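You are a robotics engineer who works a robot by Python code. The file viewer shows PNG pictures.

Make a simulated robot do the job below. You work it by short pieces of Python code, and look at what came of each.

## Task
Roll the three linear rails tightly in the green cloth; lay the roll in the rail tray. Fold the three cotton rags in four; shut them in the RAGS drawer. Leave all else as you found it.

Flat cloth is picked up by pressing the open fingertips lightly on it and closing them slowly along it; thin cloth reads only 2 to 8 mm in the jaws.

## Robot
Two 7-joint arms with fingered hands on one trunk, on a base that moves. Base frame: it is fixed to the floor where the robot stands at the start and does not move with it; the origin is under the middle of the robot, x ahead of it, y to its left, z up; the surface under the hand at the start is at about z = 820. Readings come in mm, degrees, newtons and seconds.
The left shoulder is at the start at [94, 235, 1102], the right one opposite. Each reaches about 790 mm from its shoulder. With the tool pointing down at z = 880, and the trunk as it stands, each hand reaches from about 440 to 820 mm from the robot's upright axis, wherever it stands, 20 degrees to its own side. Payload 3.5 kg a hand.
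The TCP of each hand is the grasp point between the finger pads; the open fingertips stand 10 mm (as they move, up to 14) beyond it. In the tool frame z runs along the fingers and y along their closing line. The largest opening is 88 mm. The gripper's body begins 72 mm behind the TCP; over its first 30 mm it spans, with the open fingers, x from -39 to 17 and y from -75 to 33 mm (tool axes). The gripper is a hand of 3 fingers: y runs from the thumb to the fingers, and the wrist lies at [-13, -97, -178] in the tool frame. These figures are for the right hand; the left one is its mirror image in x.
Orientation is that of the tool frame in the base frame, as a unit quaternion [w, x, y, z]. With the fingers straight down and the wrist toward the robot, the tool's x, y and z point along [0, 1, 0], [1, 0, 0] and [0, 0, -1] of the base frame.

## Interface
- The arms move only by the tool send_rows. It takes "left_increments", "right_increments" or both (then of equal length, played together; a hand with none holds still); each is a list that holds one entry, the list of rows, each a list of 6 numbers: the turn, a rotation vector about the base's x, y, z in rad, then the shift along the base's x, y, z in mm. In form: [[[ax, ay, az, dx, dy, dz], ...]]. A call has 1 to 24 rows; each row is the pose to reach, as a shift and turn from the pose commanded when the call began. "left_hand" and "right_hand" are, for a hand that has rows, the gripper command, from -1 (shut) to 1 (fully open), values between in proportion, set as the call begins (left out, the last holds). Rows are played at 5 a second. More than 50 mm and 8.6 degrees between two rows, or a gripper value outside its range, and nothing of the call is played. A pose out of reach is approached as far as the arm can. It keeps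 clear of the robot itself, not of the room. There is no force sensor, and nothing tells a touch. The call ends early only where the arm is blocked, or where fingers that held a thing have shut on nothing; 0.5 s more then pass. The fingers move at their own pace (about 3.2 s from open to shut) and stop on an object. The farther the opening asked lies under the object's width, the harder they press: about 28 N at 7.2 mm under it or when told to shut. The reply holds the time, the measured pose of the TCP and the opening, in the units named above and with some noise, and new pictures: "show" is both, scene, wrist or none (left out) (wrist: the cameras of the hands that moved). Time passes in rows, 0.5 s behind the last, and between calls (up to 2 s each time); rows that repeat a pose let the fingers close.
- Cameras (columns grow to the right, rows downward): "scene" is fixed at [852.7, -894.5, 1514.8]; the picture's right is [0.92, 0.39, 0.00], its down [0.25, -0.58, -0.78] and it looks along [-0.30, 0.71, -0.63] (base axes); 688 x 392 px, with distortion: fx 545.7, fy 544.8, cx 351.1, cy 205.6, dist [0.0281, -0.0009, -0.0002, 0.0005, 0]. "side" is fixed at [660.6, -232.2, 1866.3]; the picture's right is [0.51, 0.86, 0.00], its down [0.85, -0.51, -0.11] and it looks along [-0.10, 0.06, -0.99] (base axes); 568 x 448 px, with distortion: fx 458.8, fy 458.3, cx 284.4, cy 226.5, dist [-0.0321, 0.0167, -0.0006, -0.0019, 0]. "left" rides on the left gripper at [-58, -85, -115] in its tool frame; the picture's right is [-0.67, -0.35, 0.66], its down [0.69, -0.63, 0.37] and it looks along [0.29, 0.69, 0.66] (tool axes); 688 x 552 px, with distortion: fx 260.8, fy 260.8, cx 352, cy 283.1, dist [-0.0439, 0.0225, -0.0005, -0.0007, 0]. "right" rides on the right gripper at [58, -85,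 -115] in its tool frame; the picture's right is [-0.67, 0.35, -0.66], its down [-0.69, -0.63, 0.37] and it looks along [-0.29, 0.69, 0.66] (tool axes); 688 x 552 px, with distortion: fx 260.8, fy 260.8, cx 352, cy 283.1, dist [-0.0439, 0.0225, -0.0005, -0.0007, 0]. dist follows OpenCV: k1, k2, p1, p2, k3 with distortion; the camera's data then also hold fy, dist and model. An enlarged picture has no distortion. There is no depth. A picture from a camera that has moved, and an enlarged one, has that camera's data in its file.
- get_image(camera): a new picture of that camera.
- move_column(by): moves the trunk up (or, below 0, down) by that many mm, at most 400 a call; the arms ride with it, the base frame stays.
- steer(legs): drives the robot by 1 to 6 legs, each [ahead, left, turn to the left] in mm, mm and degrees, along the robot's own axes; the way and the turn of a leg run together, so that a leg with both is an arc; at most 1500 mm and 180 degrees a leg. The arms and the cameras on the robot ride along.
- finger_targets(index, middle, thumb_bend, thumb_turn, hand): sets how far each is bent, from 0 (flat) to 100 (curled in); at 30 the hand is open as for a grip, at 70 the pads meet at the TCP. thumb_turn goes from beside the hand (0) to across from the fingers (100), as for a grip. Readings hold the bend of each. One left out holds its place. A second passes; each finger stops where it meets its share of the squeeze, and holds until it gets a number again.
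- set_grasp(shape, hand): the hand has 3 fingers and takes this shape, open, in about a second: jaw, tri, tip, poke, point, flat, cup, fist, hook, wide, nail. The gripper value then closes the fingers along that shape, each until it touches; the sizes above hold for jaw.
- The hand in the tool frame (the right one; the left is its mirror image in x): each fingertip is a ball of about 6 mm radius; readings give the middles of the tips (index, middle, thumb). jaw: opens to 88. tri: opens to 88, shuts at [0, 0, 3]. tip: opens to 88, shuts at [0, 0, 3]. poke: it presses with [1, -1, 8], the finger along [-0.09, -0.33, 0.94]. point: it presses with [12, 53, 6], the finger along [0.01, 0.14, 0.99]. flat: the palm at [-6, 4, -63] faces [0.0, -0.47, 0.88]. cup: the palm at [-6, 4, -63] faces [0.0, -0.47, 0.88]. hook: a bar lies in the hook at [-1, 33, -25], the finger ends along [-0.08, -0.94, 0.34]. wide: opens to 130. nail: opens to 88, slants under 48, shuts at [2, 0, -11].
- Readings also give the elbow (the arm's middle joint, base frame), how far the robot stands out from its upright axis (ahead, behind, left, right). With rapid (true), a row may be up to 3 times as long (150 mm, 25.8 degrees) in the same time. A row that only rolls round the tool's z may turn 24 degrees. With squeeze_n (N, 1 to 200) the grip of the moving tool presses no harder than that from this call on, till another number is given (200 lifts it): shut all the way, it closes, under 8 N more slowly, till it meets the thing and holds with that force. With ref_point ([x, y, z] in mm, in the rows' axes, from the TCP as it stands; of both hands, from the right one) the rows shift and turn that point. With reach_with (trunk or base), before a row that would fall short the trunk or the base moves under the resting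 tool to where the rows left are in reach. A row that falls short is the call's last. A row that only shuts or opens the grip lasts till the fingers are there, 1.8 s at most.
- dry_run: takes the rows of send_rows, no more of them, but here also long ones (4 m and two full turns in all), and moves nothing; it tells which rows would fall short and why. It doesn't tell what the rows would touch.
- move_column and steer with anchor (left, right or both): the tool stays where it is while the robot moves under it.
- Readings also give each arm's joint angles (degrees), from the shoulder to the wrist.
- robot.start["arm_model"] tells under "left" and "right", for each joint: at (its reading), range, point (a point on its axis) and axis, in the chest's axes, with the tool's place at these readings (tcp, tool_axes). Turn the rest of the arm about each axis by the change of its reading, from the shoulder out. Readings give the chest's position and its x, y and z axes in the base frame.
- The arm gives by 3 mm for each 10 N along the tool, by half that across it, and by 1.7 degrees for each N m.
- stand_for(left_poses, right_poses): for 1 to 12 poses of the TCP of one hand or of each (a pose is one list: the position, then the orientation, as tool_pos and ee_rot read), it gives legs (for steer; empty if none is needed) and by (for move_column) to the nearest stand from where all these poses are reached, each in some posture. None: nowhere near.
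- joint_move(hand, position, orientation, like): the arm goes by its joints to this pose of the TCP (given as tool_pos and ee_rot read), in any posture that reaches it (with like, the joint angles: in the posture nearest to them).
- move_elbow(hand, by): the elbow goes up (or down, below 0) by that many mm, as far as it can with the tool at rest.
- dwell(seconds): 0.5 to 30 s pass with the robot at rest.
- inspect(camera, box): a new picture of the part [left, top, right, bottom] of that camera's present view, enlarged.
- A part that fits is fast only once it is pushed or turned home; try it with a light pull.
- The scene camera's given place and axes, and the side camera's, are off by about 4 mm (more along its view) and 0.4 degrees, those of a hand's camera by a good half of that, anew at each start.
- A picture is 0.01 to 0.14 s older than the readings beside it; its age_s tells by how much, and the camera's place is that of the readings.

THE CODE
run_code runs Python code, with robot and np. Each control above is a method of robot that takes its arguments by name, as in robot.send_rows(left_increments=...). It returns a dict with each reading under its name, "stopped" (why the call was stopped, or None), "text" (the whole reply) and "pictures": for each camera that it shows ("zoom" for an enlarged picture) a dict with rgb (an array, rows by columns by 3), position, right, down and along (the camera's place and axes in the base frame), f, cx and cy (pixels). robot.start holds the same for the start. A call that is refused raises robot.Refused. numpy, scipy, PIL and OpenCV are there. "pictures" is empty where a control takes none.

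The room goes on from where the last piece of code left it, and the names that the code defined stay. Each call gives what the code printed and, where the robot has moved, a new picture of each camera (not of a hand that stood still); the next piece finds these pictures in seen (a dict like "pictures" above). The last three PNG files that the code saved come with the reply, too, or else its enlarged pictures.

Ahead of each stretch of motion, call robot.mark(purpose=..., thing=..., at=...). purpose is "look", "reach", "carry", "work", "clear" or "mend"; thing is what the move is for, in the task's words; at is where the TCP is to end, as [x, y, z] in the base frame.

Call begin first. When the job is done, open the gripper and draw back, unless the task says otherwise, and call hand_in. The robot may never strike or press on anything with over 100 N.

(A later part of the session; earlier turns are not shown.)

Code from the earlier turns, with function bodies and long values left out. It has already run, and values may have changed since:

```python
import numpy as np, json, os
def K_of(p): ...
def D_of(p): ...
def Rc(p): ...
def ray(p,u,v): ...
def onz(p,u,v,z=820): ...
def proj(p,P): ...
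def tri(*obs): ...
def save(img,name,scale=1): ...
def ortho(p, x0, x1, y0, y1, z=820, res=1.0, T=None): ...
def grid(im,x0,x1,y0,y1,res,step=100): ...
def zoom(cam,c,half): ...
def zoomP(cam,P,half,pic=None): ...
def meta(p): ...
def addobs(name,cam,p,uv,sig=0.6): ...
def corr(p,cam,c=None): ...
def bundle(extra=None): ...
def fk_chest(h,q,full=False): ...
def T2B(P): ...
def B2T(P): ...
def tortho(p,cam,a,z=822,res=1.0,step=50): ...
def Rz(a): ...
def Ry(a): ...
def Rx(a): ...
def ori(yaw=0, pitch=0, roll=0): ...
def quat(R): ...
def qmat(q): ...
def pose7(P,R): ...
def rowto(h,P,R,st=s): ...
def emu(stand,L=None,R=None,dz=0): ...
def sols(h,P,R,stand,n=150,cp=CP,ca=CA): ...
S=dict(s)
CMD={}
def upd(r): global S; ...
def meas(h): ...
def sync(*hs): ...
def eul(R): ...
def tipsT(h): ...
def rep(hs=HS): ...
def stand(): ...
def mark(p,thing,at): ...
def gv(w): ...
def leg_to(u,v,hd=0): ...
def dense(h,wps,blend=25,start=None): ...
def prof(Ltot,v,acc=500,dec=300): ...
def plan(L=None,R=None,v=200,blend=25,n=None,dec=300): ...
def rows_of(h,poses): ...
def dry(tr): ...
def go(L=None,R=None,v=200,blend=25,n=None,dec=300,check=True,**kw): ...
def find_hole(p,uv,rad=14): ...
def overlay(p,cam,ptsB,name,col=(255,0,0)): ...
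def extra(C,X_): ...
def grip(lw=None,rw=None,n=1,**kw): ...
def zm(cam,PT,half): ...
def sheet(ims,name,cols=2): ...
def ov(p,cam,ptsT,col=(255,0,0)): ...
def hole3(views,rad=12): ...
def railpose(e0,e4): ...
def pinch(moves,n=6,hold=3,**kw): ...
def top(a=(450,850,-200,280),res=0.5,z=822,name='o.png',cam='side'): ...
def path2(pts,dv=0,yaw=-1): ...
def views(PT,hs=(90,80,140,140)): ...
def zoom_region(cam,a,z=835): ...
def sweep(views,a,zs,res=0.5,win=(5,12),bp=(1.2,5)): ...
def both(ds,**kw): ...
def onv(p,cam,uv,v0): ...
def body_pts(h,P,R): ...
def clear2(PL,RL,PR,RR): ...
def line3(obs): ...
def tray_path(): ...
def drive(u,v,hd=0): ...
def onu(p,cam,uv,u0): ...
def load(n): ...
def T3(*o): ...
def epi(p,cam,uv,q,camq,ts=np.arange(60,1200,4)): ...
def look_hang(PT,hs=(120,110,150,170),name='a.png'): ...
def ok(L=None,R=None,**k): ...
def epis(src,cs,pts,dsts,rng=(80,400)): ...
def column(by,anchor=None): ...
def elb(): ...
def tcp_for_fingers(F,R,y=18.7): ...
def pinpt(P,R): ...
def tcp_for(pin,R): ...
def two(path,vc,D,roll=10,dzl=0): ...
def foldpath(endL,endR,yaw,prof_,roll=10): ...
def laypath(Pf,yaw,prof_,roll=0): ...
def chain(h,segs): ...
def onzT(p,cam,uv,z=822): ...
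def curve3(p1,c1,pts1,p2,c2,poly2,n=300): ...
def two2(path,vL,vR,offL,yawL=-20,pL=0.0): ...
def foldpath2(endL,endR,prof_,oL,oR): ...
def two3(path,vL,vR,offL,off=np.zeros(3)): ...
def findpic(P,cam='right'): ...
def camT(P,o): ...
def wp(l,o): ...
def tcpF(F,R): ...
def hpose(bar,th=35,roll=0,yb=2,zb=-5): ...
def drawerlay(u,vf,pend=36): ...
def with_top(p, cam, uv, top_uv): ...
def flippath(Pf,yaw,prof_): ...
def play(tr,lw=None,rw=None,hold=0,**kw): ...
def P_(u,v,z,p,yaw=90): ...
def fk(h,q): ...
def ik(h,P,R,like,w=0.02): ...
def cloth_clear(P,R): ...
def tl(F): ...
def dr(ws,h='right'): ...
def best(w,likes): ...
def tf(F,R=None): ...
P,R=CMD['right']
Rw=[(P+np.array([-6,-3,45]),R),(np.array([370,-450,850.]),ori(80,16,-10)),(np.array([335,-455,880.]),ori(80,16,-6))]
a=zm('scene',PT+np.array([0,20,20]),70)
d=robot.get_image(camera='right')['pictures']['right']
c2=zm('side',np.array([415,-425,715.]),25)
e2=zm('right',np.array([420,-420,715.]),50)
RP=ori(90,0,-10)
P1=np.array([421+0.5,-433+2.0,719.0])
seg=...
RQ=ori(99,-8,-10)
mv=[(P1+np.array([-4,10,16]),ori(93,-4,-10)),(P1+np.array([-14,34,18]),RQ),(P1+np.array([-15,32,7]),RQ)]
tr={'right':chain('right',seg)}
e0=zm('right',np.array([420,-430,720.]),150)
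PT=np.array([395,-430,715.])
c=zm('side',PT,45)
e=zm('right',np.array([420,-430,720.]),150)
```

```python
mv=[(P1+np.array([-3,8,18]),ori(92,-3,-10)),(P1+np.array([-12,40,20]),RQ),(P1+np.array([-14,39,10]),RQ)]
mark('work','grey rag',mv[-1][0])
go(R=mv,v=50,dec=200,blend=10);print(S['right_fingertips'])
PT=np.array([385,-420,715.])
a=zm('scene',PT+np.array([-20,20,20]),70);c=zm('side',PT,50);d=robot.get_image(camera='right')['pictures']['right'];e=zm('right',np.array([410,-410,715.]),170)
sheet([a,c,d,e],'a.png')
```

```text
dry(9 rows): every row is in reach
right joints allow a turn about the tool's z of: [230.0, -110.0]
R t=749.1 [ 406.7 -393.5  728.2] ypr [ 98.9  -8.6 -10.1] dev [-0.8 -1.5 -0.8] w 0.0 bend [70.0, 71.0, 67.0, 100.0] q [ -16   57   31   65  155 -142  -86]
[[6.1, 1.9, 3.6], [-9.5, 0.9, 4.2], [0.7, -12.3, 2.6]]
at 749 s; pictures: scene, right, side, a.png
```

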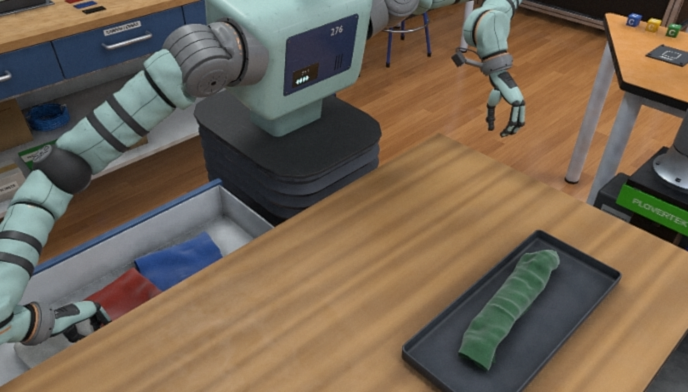

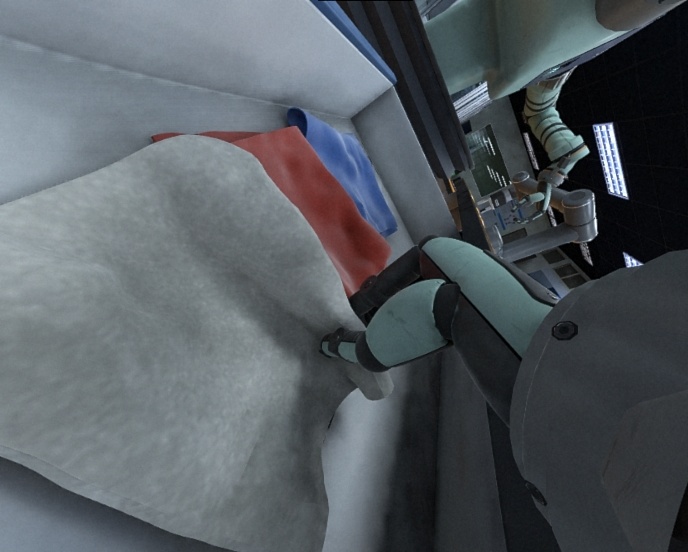

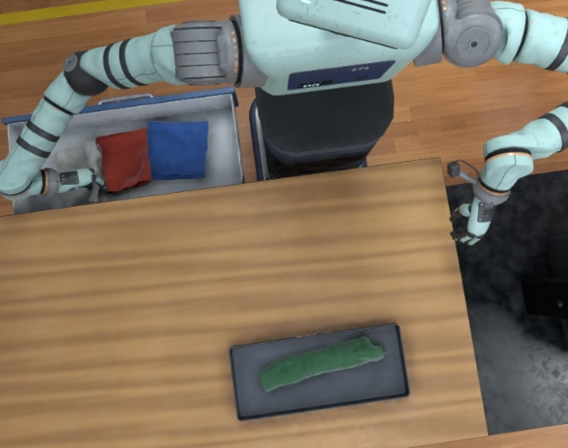

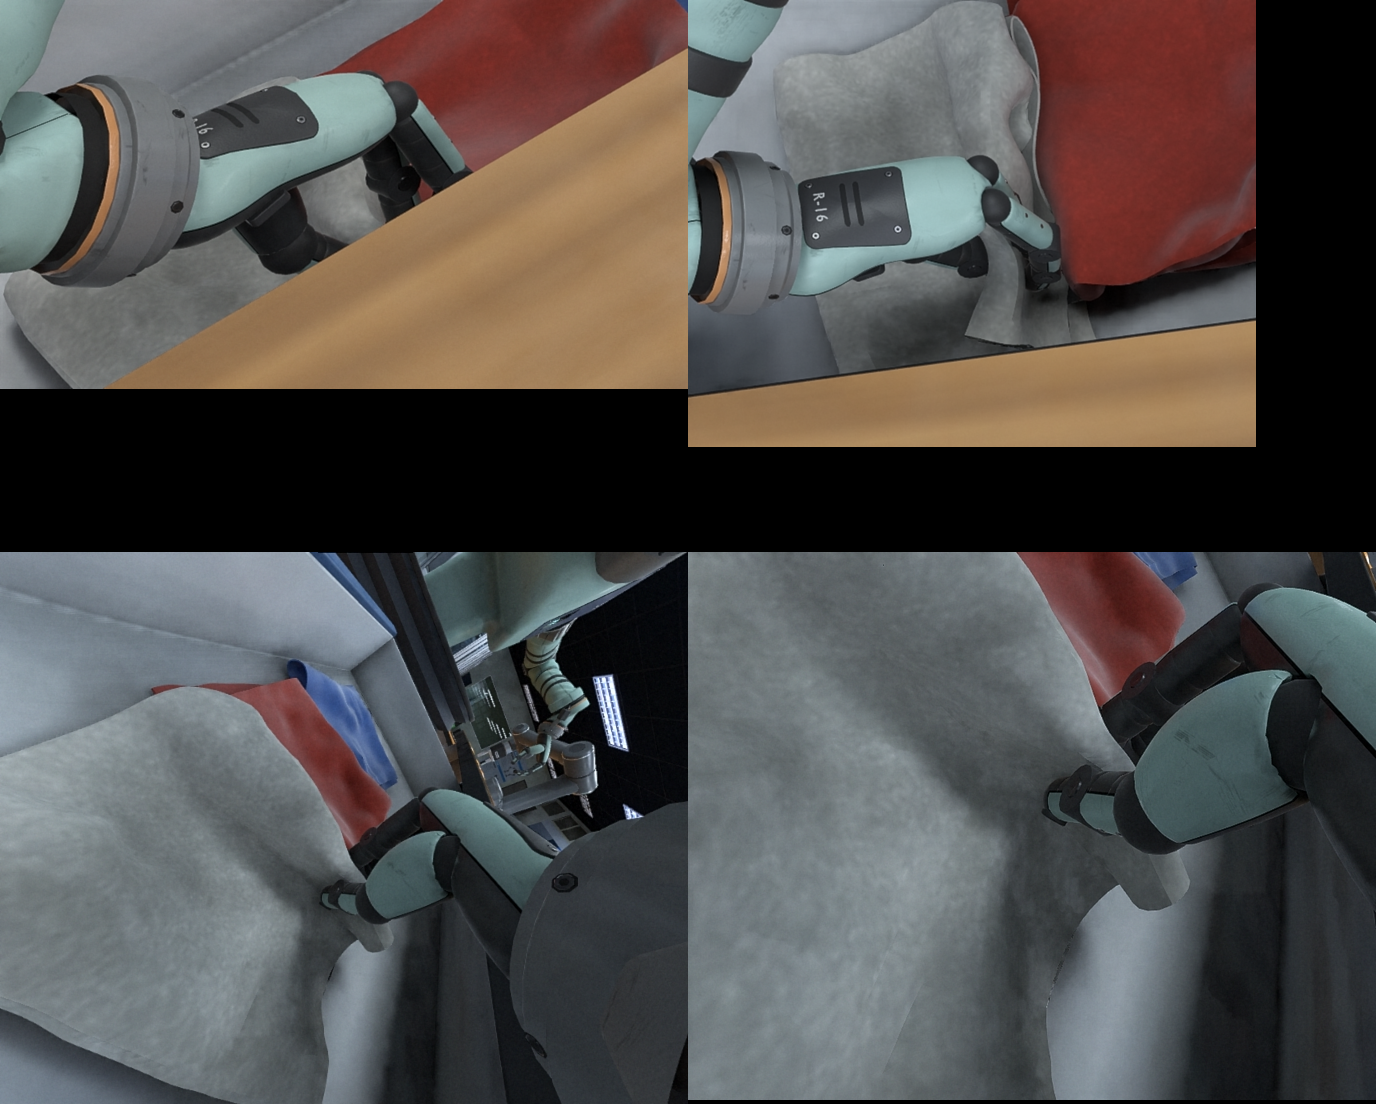

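```python
P,R=CMD['right']
Rw=[(P+np.array([-3,-4,50]),R),(np.array([360,-420,840.]),ori(88,8,-8)),(np.array([320,-440,880.]),ori(80,16,-4))]
assert ok(R=Rw,v=140)
mark('clear','grey rag',[320,-440,880])
play({'right':[(P+np.array([0,-4*k/5,2*k/5]),R) for k in range(1,6)]},rw=30)
go(R=Rw,v=140,rw=70);elb()
PT=np.array([365,-430,715.])
a=zm('scene',PT+np.array([0,20,20]),70);c=zm('side',PT,55);d=robot.get_image(camera='right')['pictures']['right'];e=zm('right',np.array([370,-420,715.]),110)
sheet([a,c,d,e],'a.png')
im=top((200,500,-640,-200),0.6,z=715,name='t.png')
```

```text
right joints allow a turn about the tool's z of: [230.0, -110.0]
R t=751.6 [ 407.  -397.7  729.9] ypr [ 99.   -8.6 -10.2] dev [-0.5 -1.7 -1.1] w 31.1 bend [57.0, 56.0, 56.0, 100.0] q [ -15   58   31   64  156 -142  -87]
dry(10 rows): every row is in reach
right joints allow a turn about the tool's z of: [350.0, -140.0]
R t=754.0 [ 319.5 -442.   879.9] ypr [80.  15.5 -3.9] dev [-0.5 -2.  -0.1] w 69.3 bend [39.0, 38.0, 38.0, 98.0] q [ -50   56   64   94  147 -128  -70]
elbows [[410.0, 714.0, 1113.0], [103.0, -290.0, 1056.0]]
at 754 s; pictures: scene, right, side, a.png, t.png
```

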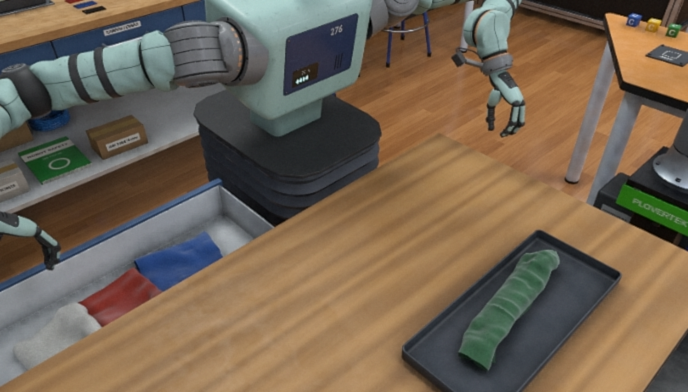

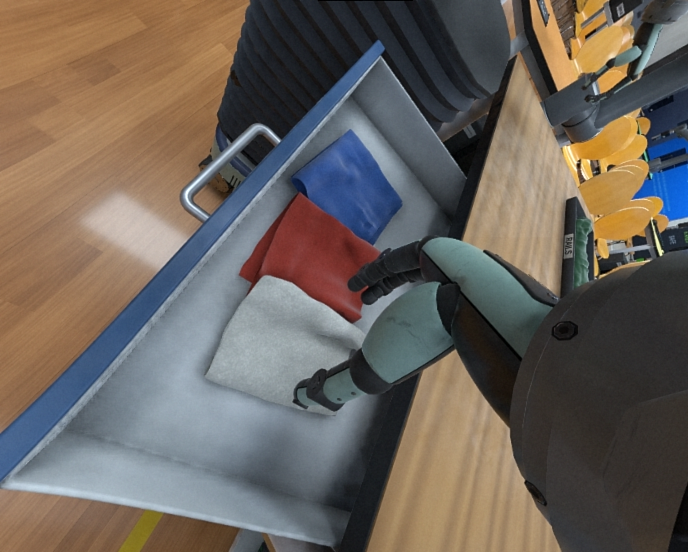

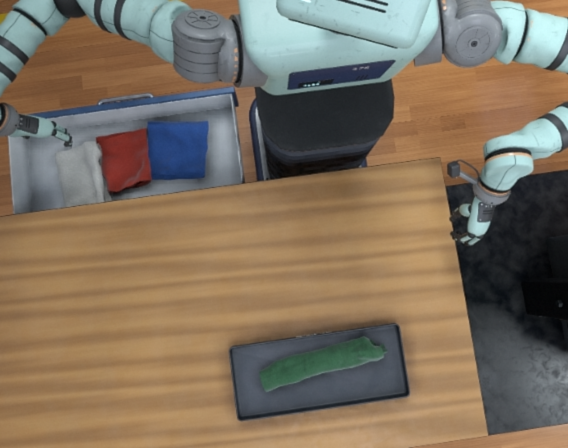

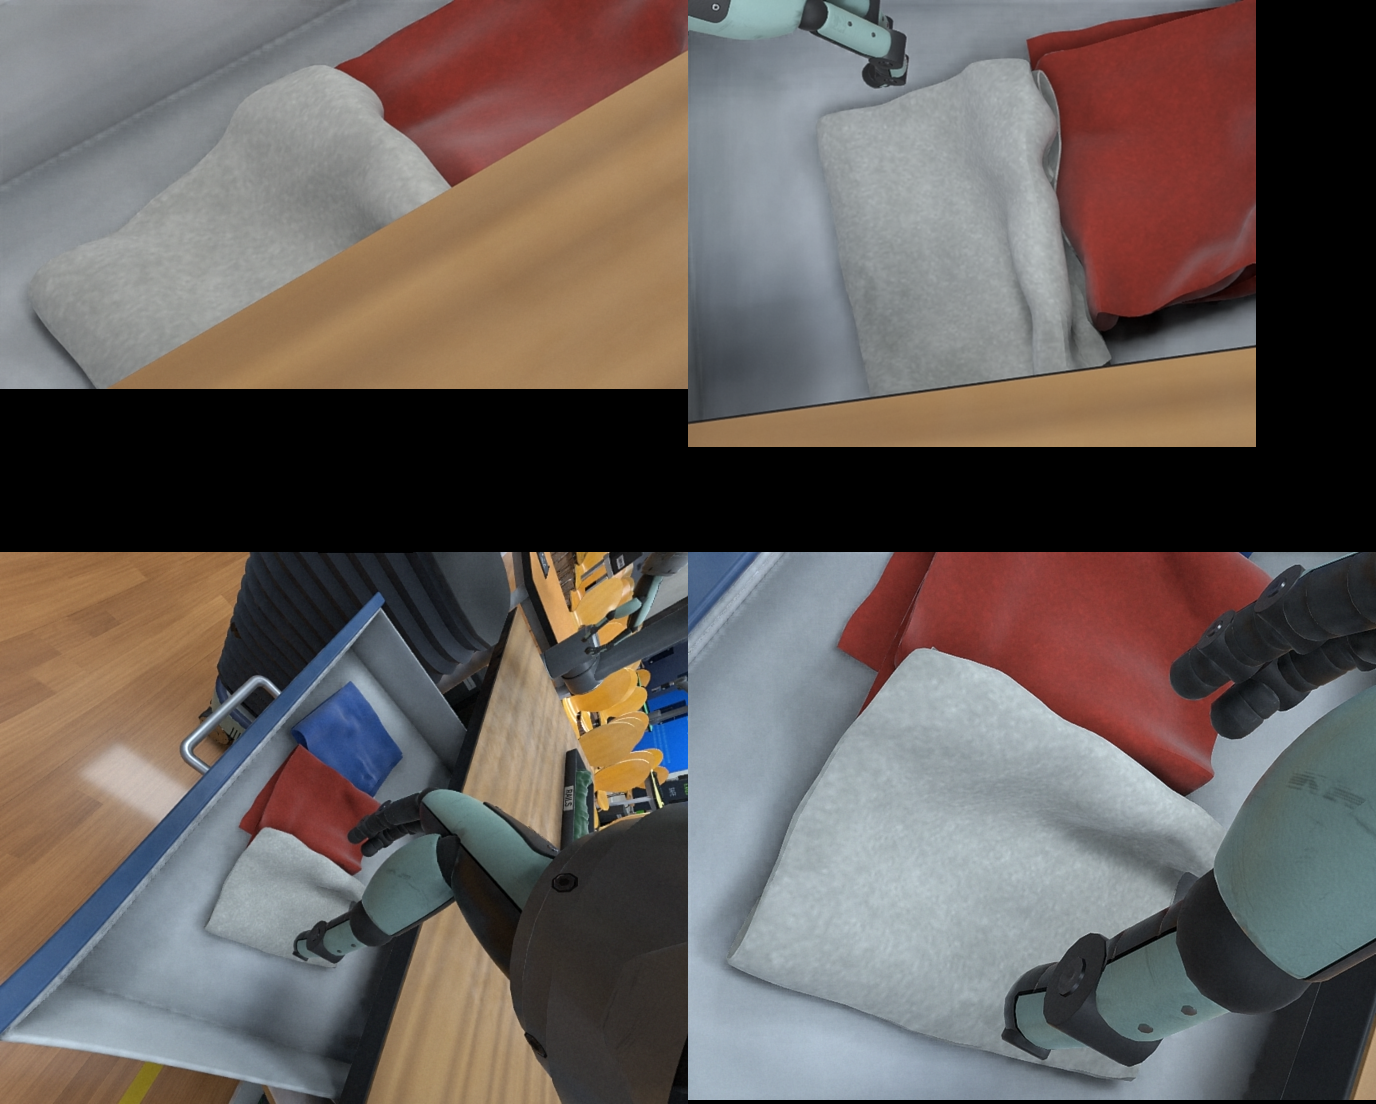

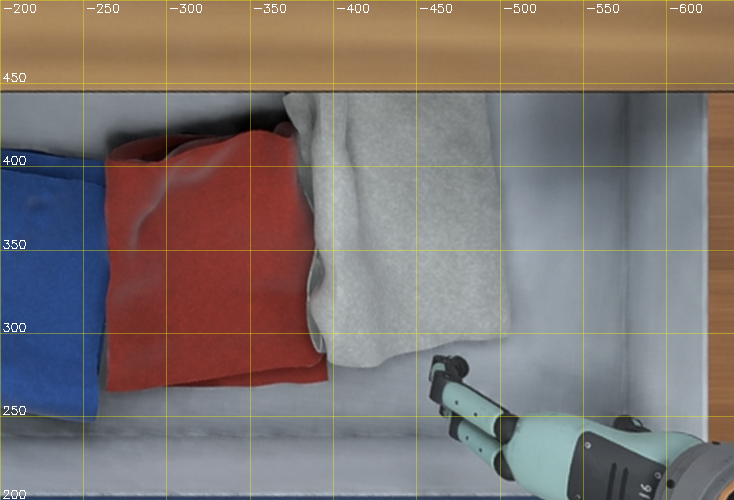

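```python
Rw=[(np.array([345,-405,865.]),ori(40,10,-2)),(np.array([362,-372,815.]),ori(3,3,0))]
print(dr(Rw+[(np.array([366,-400,760.]),ori(3,3,0)),(np.array([366,-440,716.]),ori(3,3,0)),(np.array([366,-490,716.]),ori(3,3,0))]))
mark('reach','grey rag',[366,-400,760])
go(R=Rw,v=170,rw=88);elb()
PT=np.array([365,-410,720.])
a=zm('scene',PT+np.array([0,0,10]),50);c=zm('side',PT,42);d=robot.get_image(camera='right')['pictures']['right'];e=zm('right',np.array([370,-410,715.]),130)
sheet([a,c,d,e],'a.png')
```

```text
every row is in reach
dry(15 rows): every row is in reach
right joints allow a turn about the tool's z of: [110.0, -230.0]
R t=757.4 [ 361.8 -373.6  814.6] ypr [2.7 2.9 0.1] dev [-0.2 -1.6 -0.4] w 85.8 bend [31.0, 30.0, 33.0, 97.0] q [-46  32  58 116 111 -83 -16]
elbows [[410.0, 713.0, 1113.0], [54.0, -206.0, 977.0]]
at 757 s; pictures: scene, right, side, a.png
```

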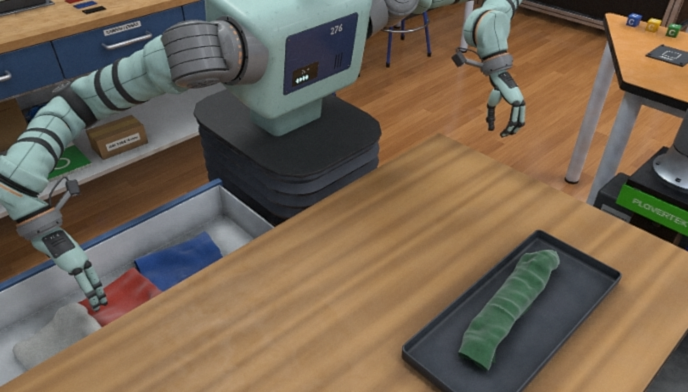

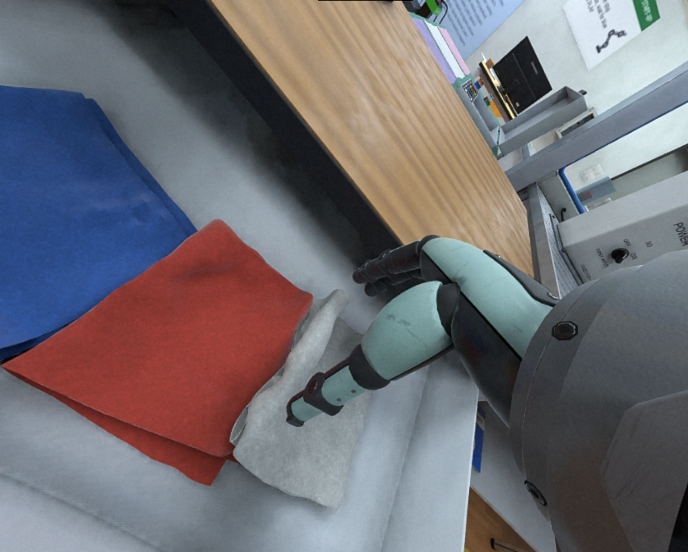

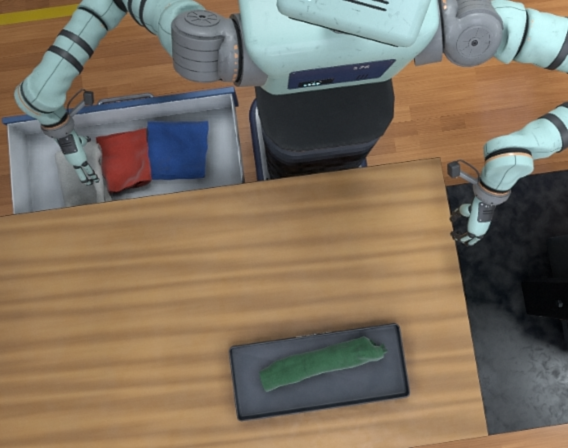

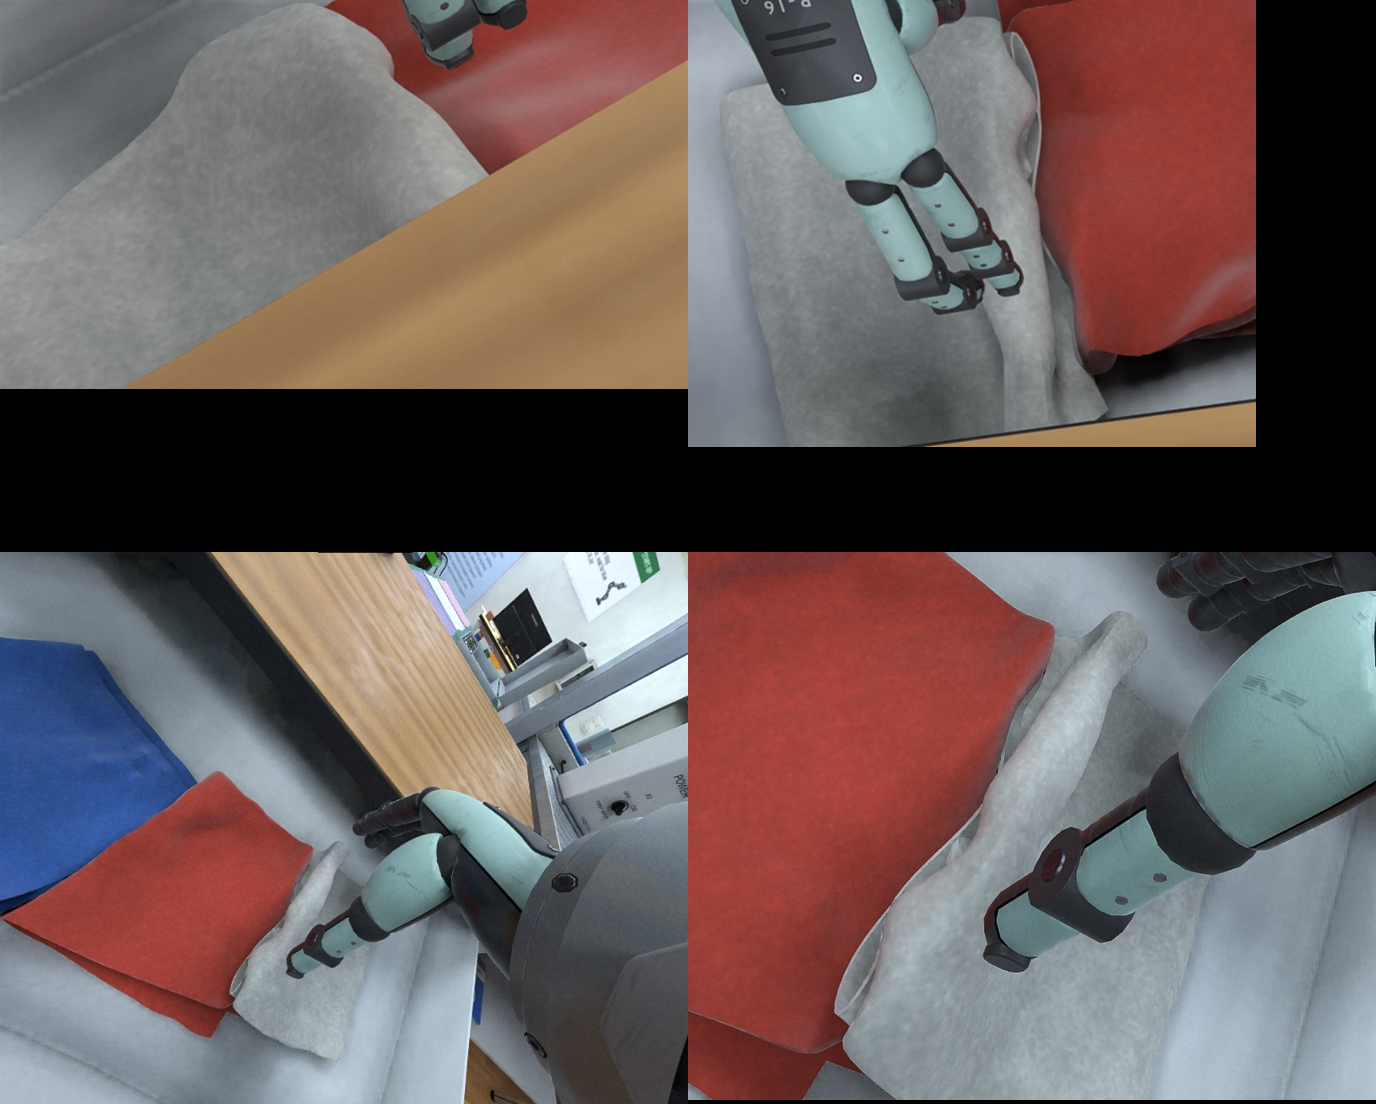

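```python
print('front outline of lip');K=curve3(c,'side',[(318,45),(335,85),(345,120),(335,160),(343,195),(355,250),(362,300),(366,350),(366,400)],e,'right',[(160,475),(182,440),(197,375),(225,340),(265,320),(292,290),(305,245),(345,180),(385,125),(410,85),(425,62)])
print('back of lip');K2=curve3(c,'side',[(300,320),(314,350),(316,385),(318,420)],e,'right',[(350,270),(385,225),(410,175),(428,130),(455,100),(458,80)])
print('lip end',T3((c,'side',(309,22)),(e,'right',(157,490))),T3((a,'scene',(320,5)),(c,'side',(305,25))))
print('scene ridge');K3=curve3(a,'scene',[(330,8),(370,35),(392,70),(430,110),(485,170)],c,'side',[(305,25),(318,60),(330,110),(328,160),(335,200),(345,250),(350,300)])
print(S['right_fingertips'])
```

```text
front outline of lip
   (318, 45) [185. 429.] [ 301.1 -386.7  735.4] 0.0
   (335, 85) [194. 390.] [ 312.  -387.9  718.9] 0.0
   (345, 120) [196. 379.] [ 318.7 -394.   695.5] 0.0
   (335, 160) [249. 328.] [ 337.5 -395.3  706.3] 0.0
   (343, 195) [245. 330.] [ 343.5 -403.8  678.8] 0.0
   (355, 250) [241. 332.] [ 353.8 -417.9  633.9] 0.0
   (362, 300) [186. 425.] [ 335.5 -473.1  483.4] 0.0
   (366, 350) [249. 328.] [ 377.4 -445.5  558.3] 0.0
   (366, 400) [377. 136.] [ 430.9 -395.8  696.6] 0.0
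back of lip
   (300, 320) [405. 185.] [ 404.2 -405.8  728.3] 0.0
   (314, 350) [432. 126.] [ 420.4 -395.3  744.4] 0.0
   (316, 385) [456.  90.] [ 435.3 -393.1  751.4] 0.0
   (318, 420) [425. 138.] [ 439.2 -409.8  709.8] 0.0
lip end (array([ 288.3, -393.1,  726. ]), array([0.3, 0.3])) (array([ 293.3, -389.6,  731.4]), array([3.1, 3.1]))
scene ridge
   (330, 8) [316.  56.] [ 306.  -386.9  737.5] 0.0
   (370, 35) [328. 101.] [ 324.8 -383.4  739.5] 0.0
   (392, 70) [329. 143.] [ 341.3 -384.4  740.1] 0.0
   (430, 110) [335. 199.] [ 363.5 -383.2  742.3] 0.0
   (485, 170) [347. 272.] [ 391.8 -381.4  741.6] 0.0
[[4.7, 49.0, 2.4], [-8.6, 50.8, 3.0], [0.7, -50.0, 0.6]]
at 757 s; pictures: none, as the robot has not moved
```

```python
def sp(v,zf,p):
    R=ori(3,p,0);F=np.array([-2,50,2.7])
    return (np.array([416,v+2,zf])-R@F,R)
seg=[([sp(-378,760,0)],dict(v=120,dec=400)),([sp(-381,743,0),sp(-400,733,2),sp(-422,720,5),sp(-432,714,7)],dict(v=40,dec=200,blend=8))]
tr={'right':chain('right',seg)};assert dry(tr)
mark('work','grey rag',tr['right'][-1][0])
play(tr);print(tipsT('right'));elb()
PT=np.array([365,-430,720.])
a=zm('scene',PT+np.array([0,0,10]),55);c=zm('side',PT,48);d=robot.get_image(camera='right')['pictures']['right'];e=zm('right',np.array([370,-420,715.]),220)
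sheet([a,c,d,e],'a.png')
```

```text
dry(14 rows): every row is in reach
right joints allow a turn about the tool's z of: [230.0, -210.0]
R t=760.6 [ 366.4 -432.   722.3] ypr [ 3.   6.7 -0. ] dev [-0.3 -1.4 -0.5] w 85.8 bend [31.0, 30.0, 33.0, 97.0] q [-32  35  51  94 103 -83 -29]
[[ 414.432 -424.704  714.157]
 [ 416.85  -437.895  713.357]
 [ 316.677 -433.882  727.578]]
elbows [[410.0, 714.0, 1113.0], [107.0, -227.0, 929.0]]
at 761 s; pictures: scene, right, side, a.png
```

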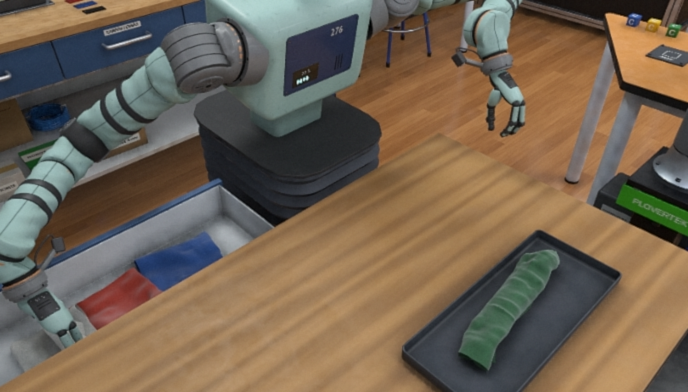

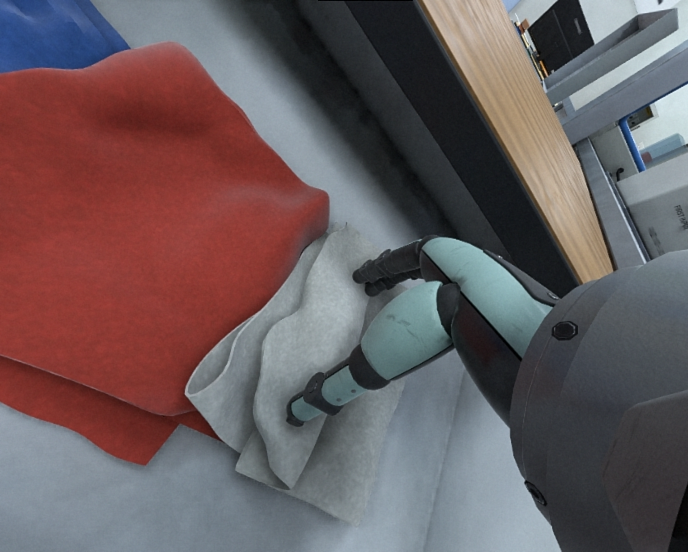

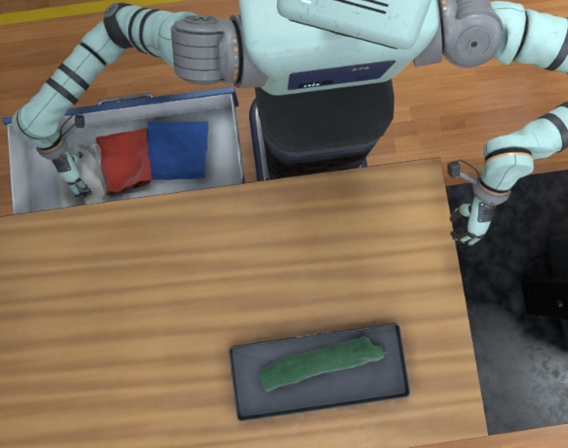

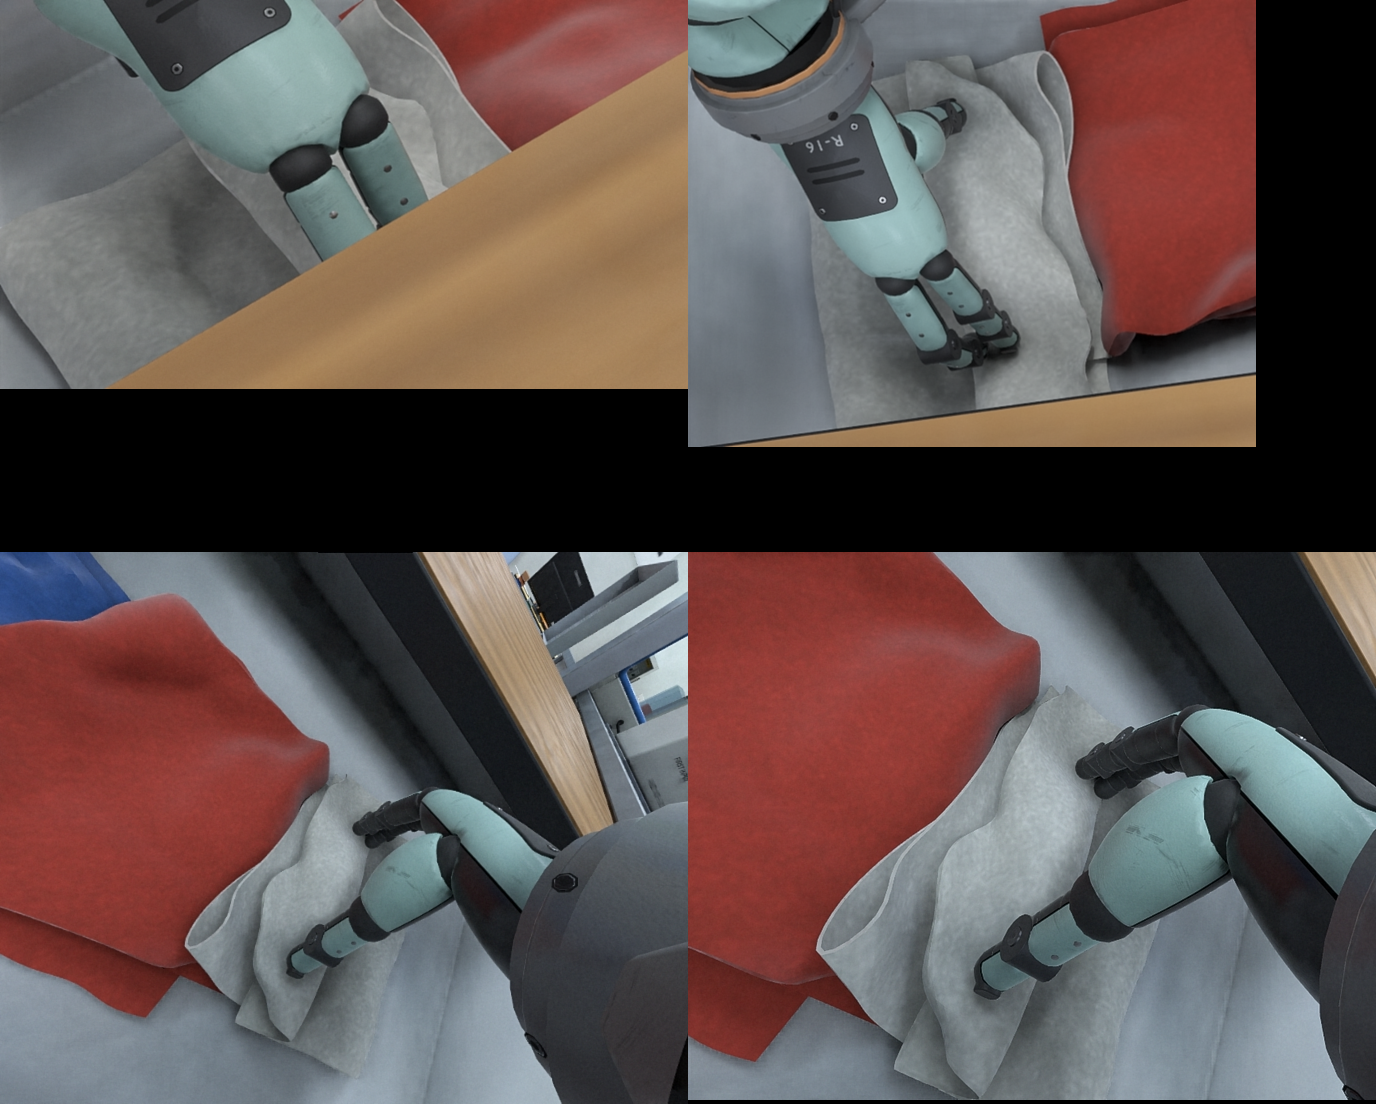

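```python
seg=[([sp(-432,710.5,2.5)],dict(v=40,dec=200)),([sp(-464,710.5,2.5)],dict(v=35,dec=200))]
tr={'right':chain('right',seg)};assert dry(tr)
play(tr);print(tipsT('right'),S['right_fingertips'])
PT=np.array([365,-450,720.])
a=zm('scene',PT+np.array([0,0,10]),55);c=zm('side',PT,48);d=robot.get_image(camera='right')['pictures']['right'];e=zm('right',np.array([370,-440,715.]),220)
sheet([a,c,d,e],'a.png')
```

```text
dry(10 rows): every row is in reach
right joints allow a turn about the tool's z of: [230.0, -200.0]
R t=763.0 [ 366.5 -464.1  717. ] ypr [3.  1.7 0. ] dev [ 0.4 -1.5  1.6] w 84.7 bend [39.0, 30.0, 30.0, 97.0] q [-29  36  54  83 109 -84 -38]
[[ 405.195 -457.305  711.978]
 [ 417.6   -470.076  712.531]
 [ 315.698 -466.795  717.768]] [[4.8, 39.1, 3.9], [-8.6, 50.8, 3.0], [0.0, -50.9, 0.7]]
at 763 s; pictures: scene, right, side, a.png
```

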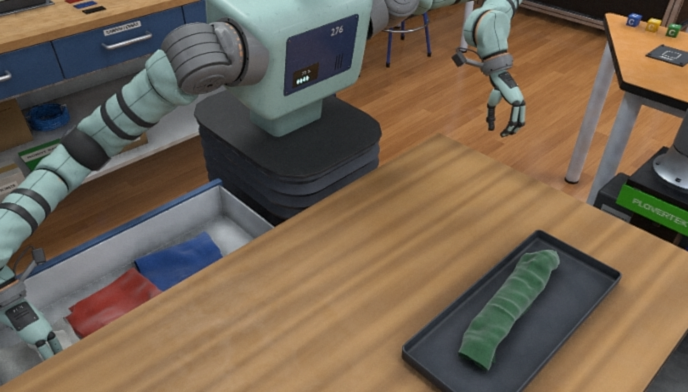

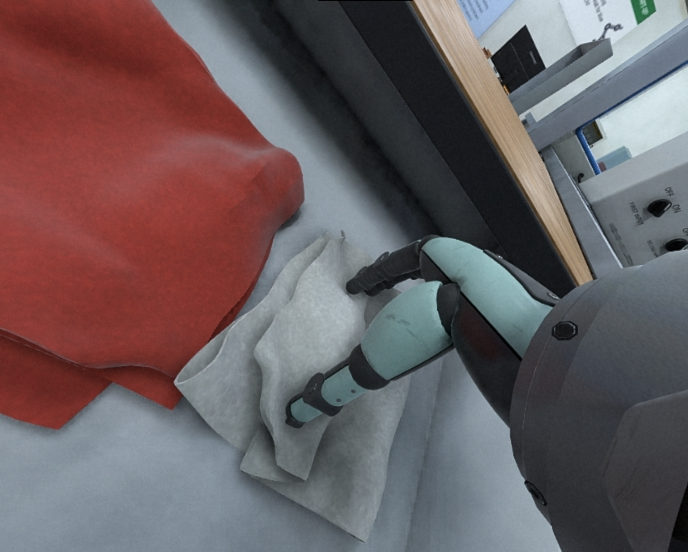

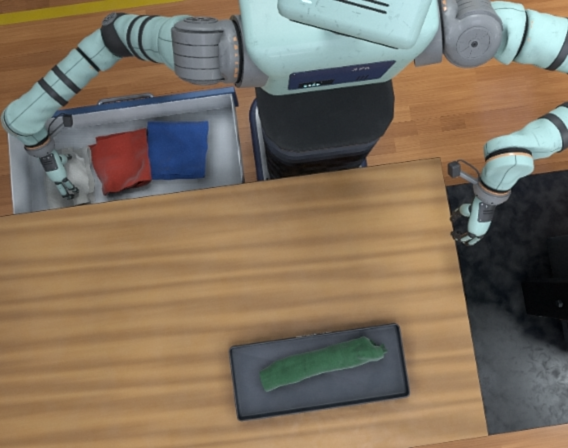

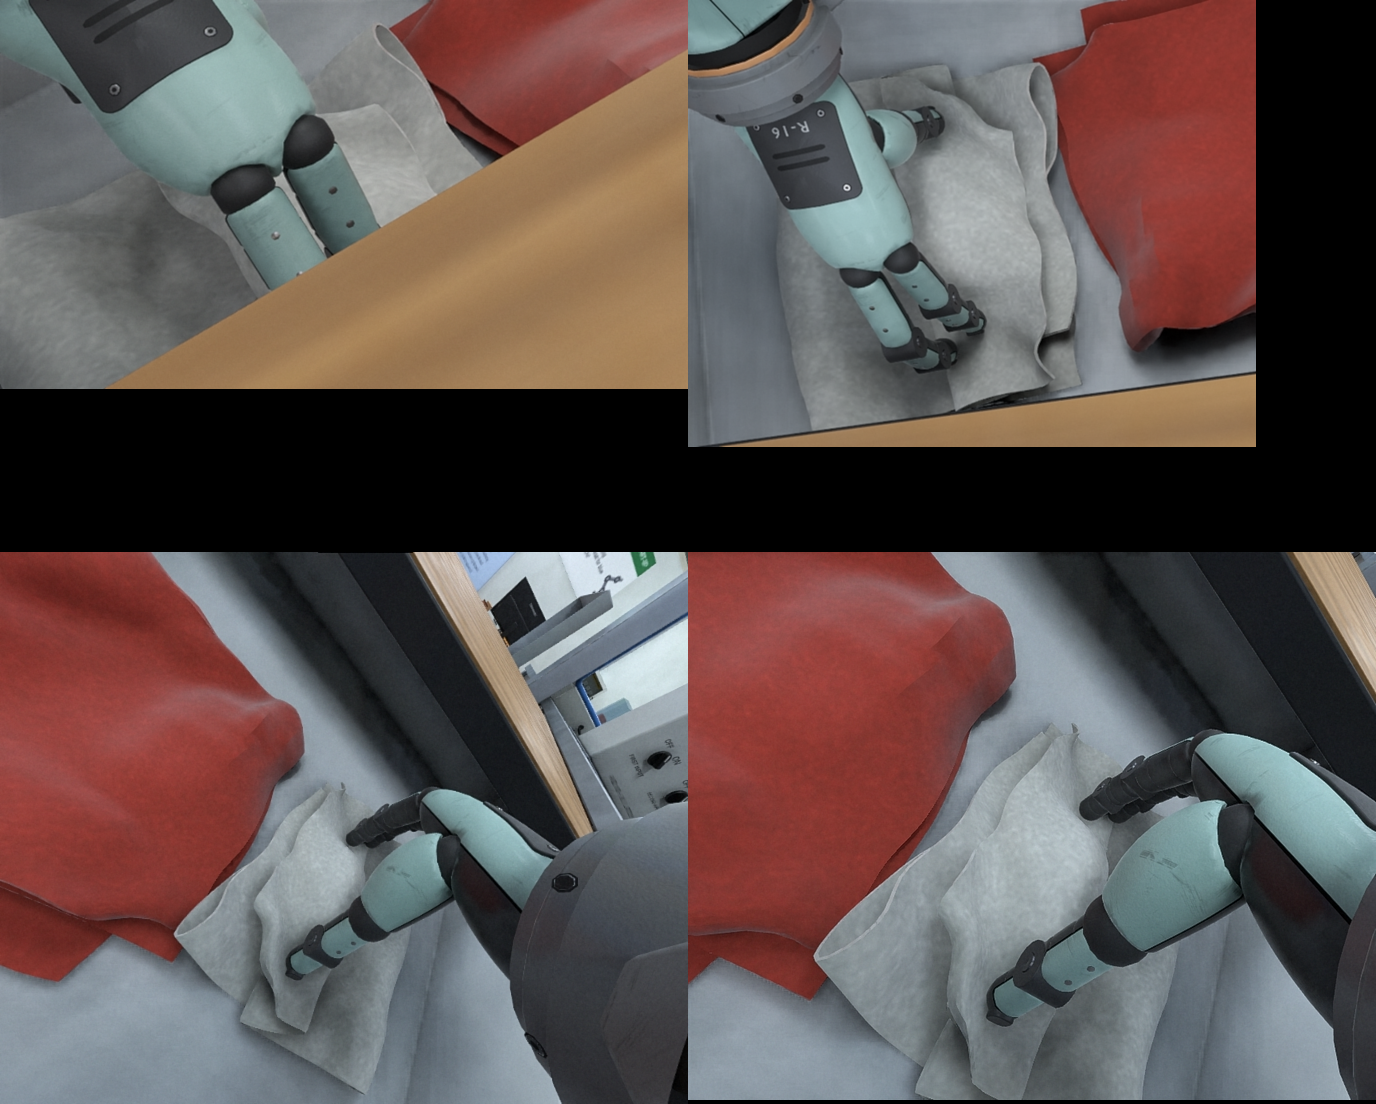

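```python
P,R=CMD['right']
Rw=[(P+np.array([0,0,60]),R),(np.array([330,-420,840.]),ori(2,0,0)),(np.array([290,-380,865.]),ori(0,-4,0))]
assert ok(R=Rw,v=150)
mark('clear','grey rag',[290,-380,865])
go(R=Rw,v=150);elb()
PT=np.array([365,-450,715.])
a=zm('scene',PT+np.array([0,20,10]),70);c=zm('side',PT,55);d=robot.get_image(camera='right')['pictures']['right'];e=zm('right',np.array([370,-440,715.]),110)
sheet([a,c,d,e],'a.png')
im=top((200,500,-640,-60),0.6,z=712,name='t.png')
```

```text
dry(9 rows): every row is in reach
right joints allow a turn about the tool's z of: [130.0, -220.0]
R t=765.3 [ 290.  -381.3  865.1] ypr [ 0.  -4.3  0. ] dev [-0.  -1.3  0.1] w 87.1 bend [31.0, 30.0, 33.0, 97.0] q [-52  24  71 114 128 -88 -26]
elbows [[411.0, 715.0, 1112.0], [19.0, -159.0, 992.0]]
at 765 s; pictures: scene, right, side, a.png, t.png
```

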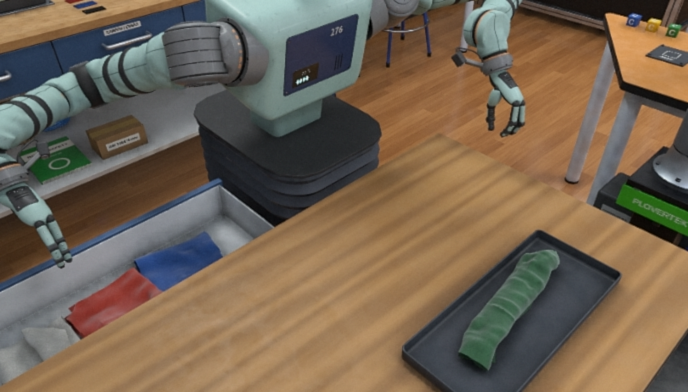

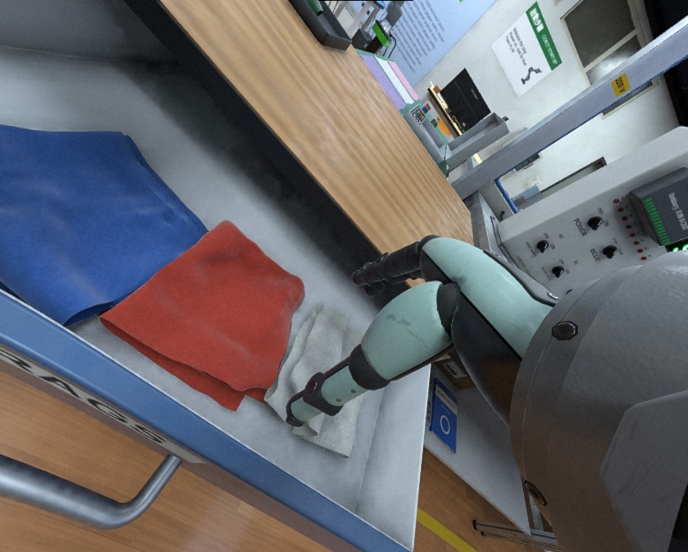

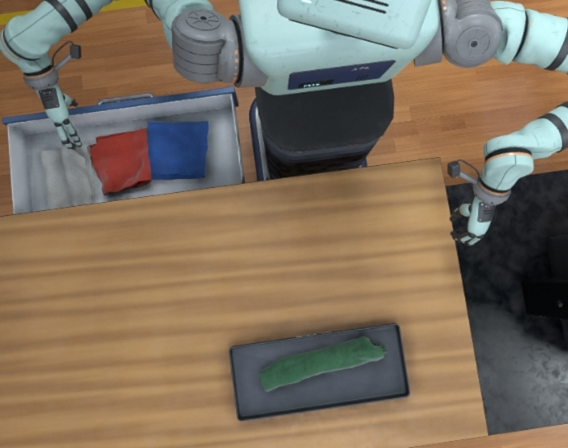

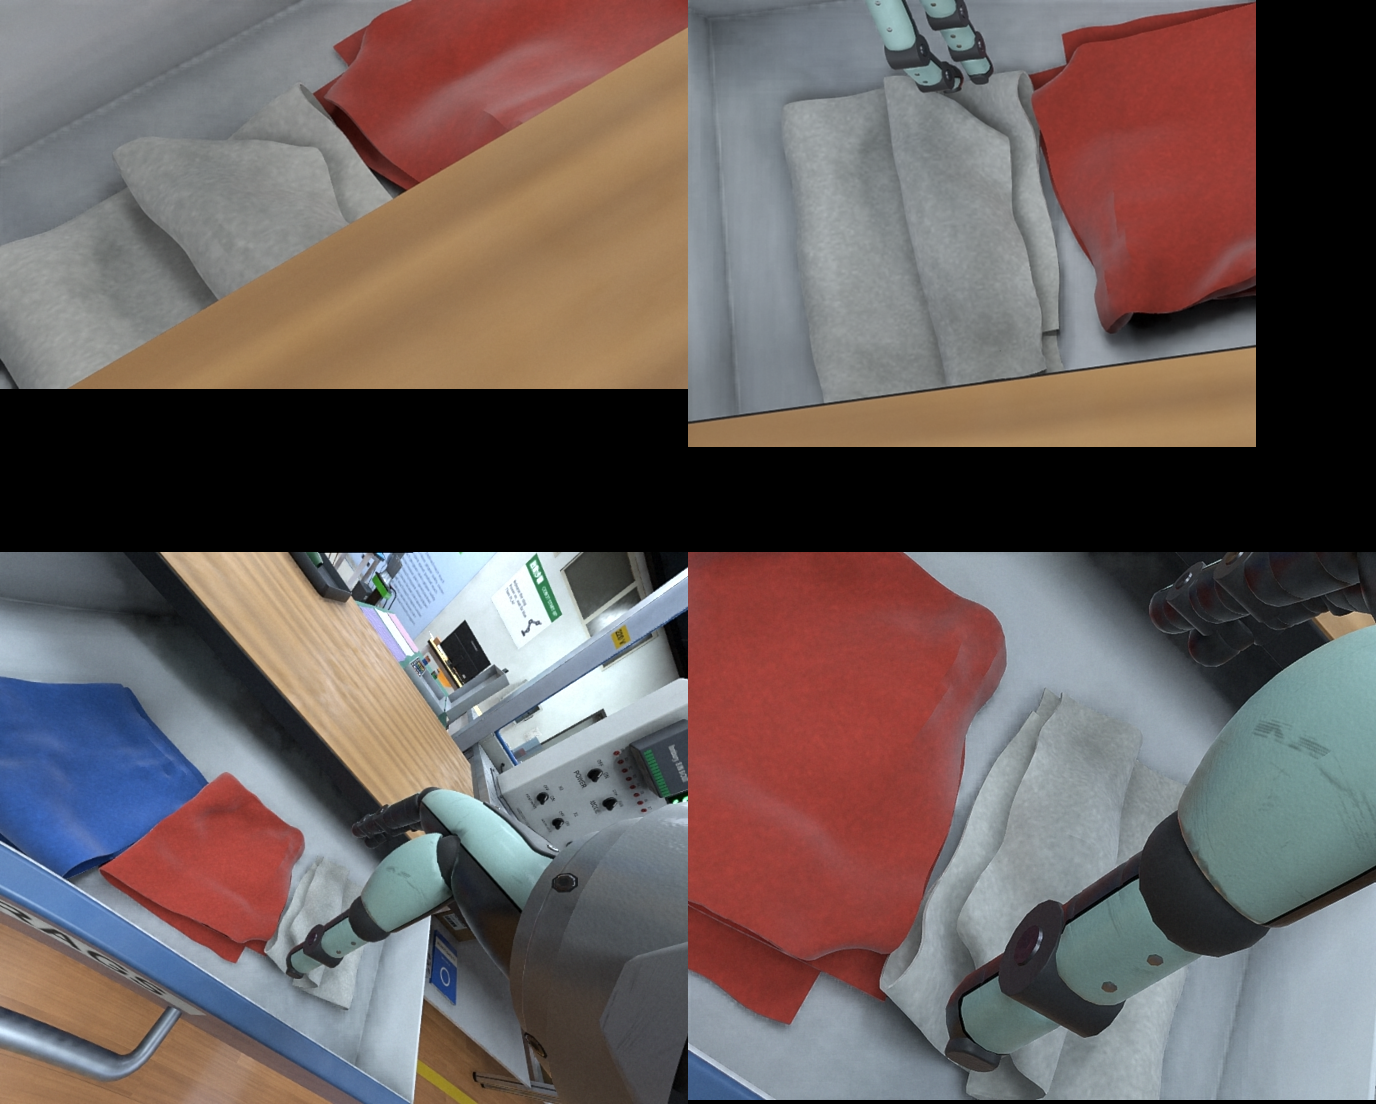

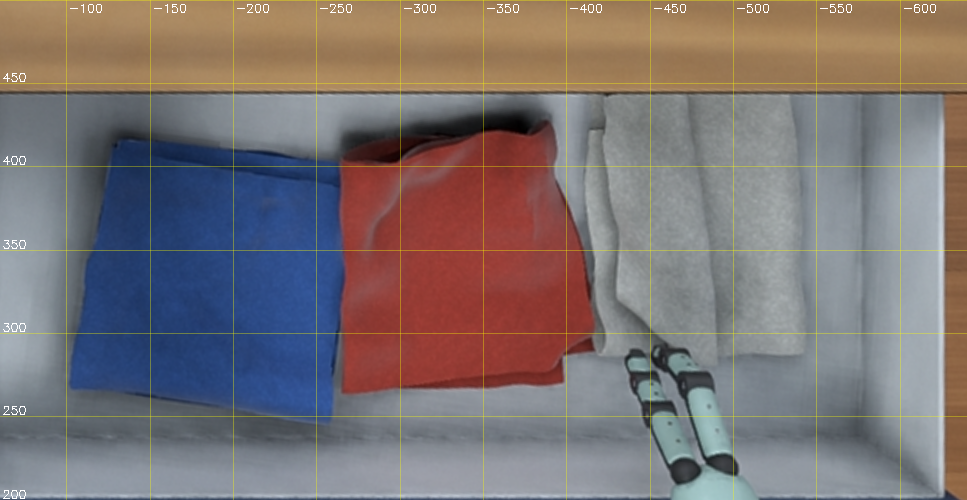

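```python
c=zm('side',np.array([360,-470,715.]),36);a=zm('scene',np.array([330,-470,715.]),40)
print(T3((a,'scene',(0,0)),(c,'side',(0,0))) if False else '')
RU=ori(90,-0.5,0);Fm2=np.array([-2,49.8,2.7])
def up(F,R=RU): return (np.array(F,float)+np.array([0.5,1.8,0])-R@Fm2,R)
print(dr([(np.array([330,-440,850.]),ori(50,5,0)),up([357,-434,770]),up([357,-434,706])]))
im=ov(c,'side',np.array([[350,-434,718],[364,-434,718],[357,-503,710],[357,-540,710]]))
sheet([a,im],'a.png')
```

```text
every row is in reach
at 765 s; pictures: scene, side, a.png
```

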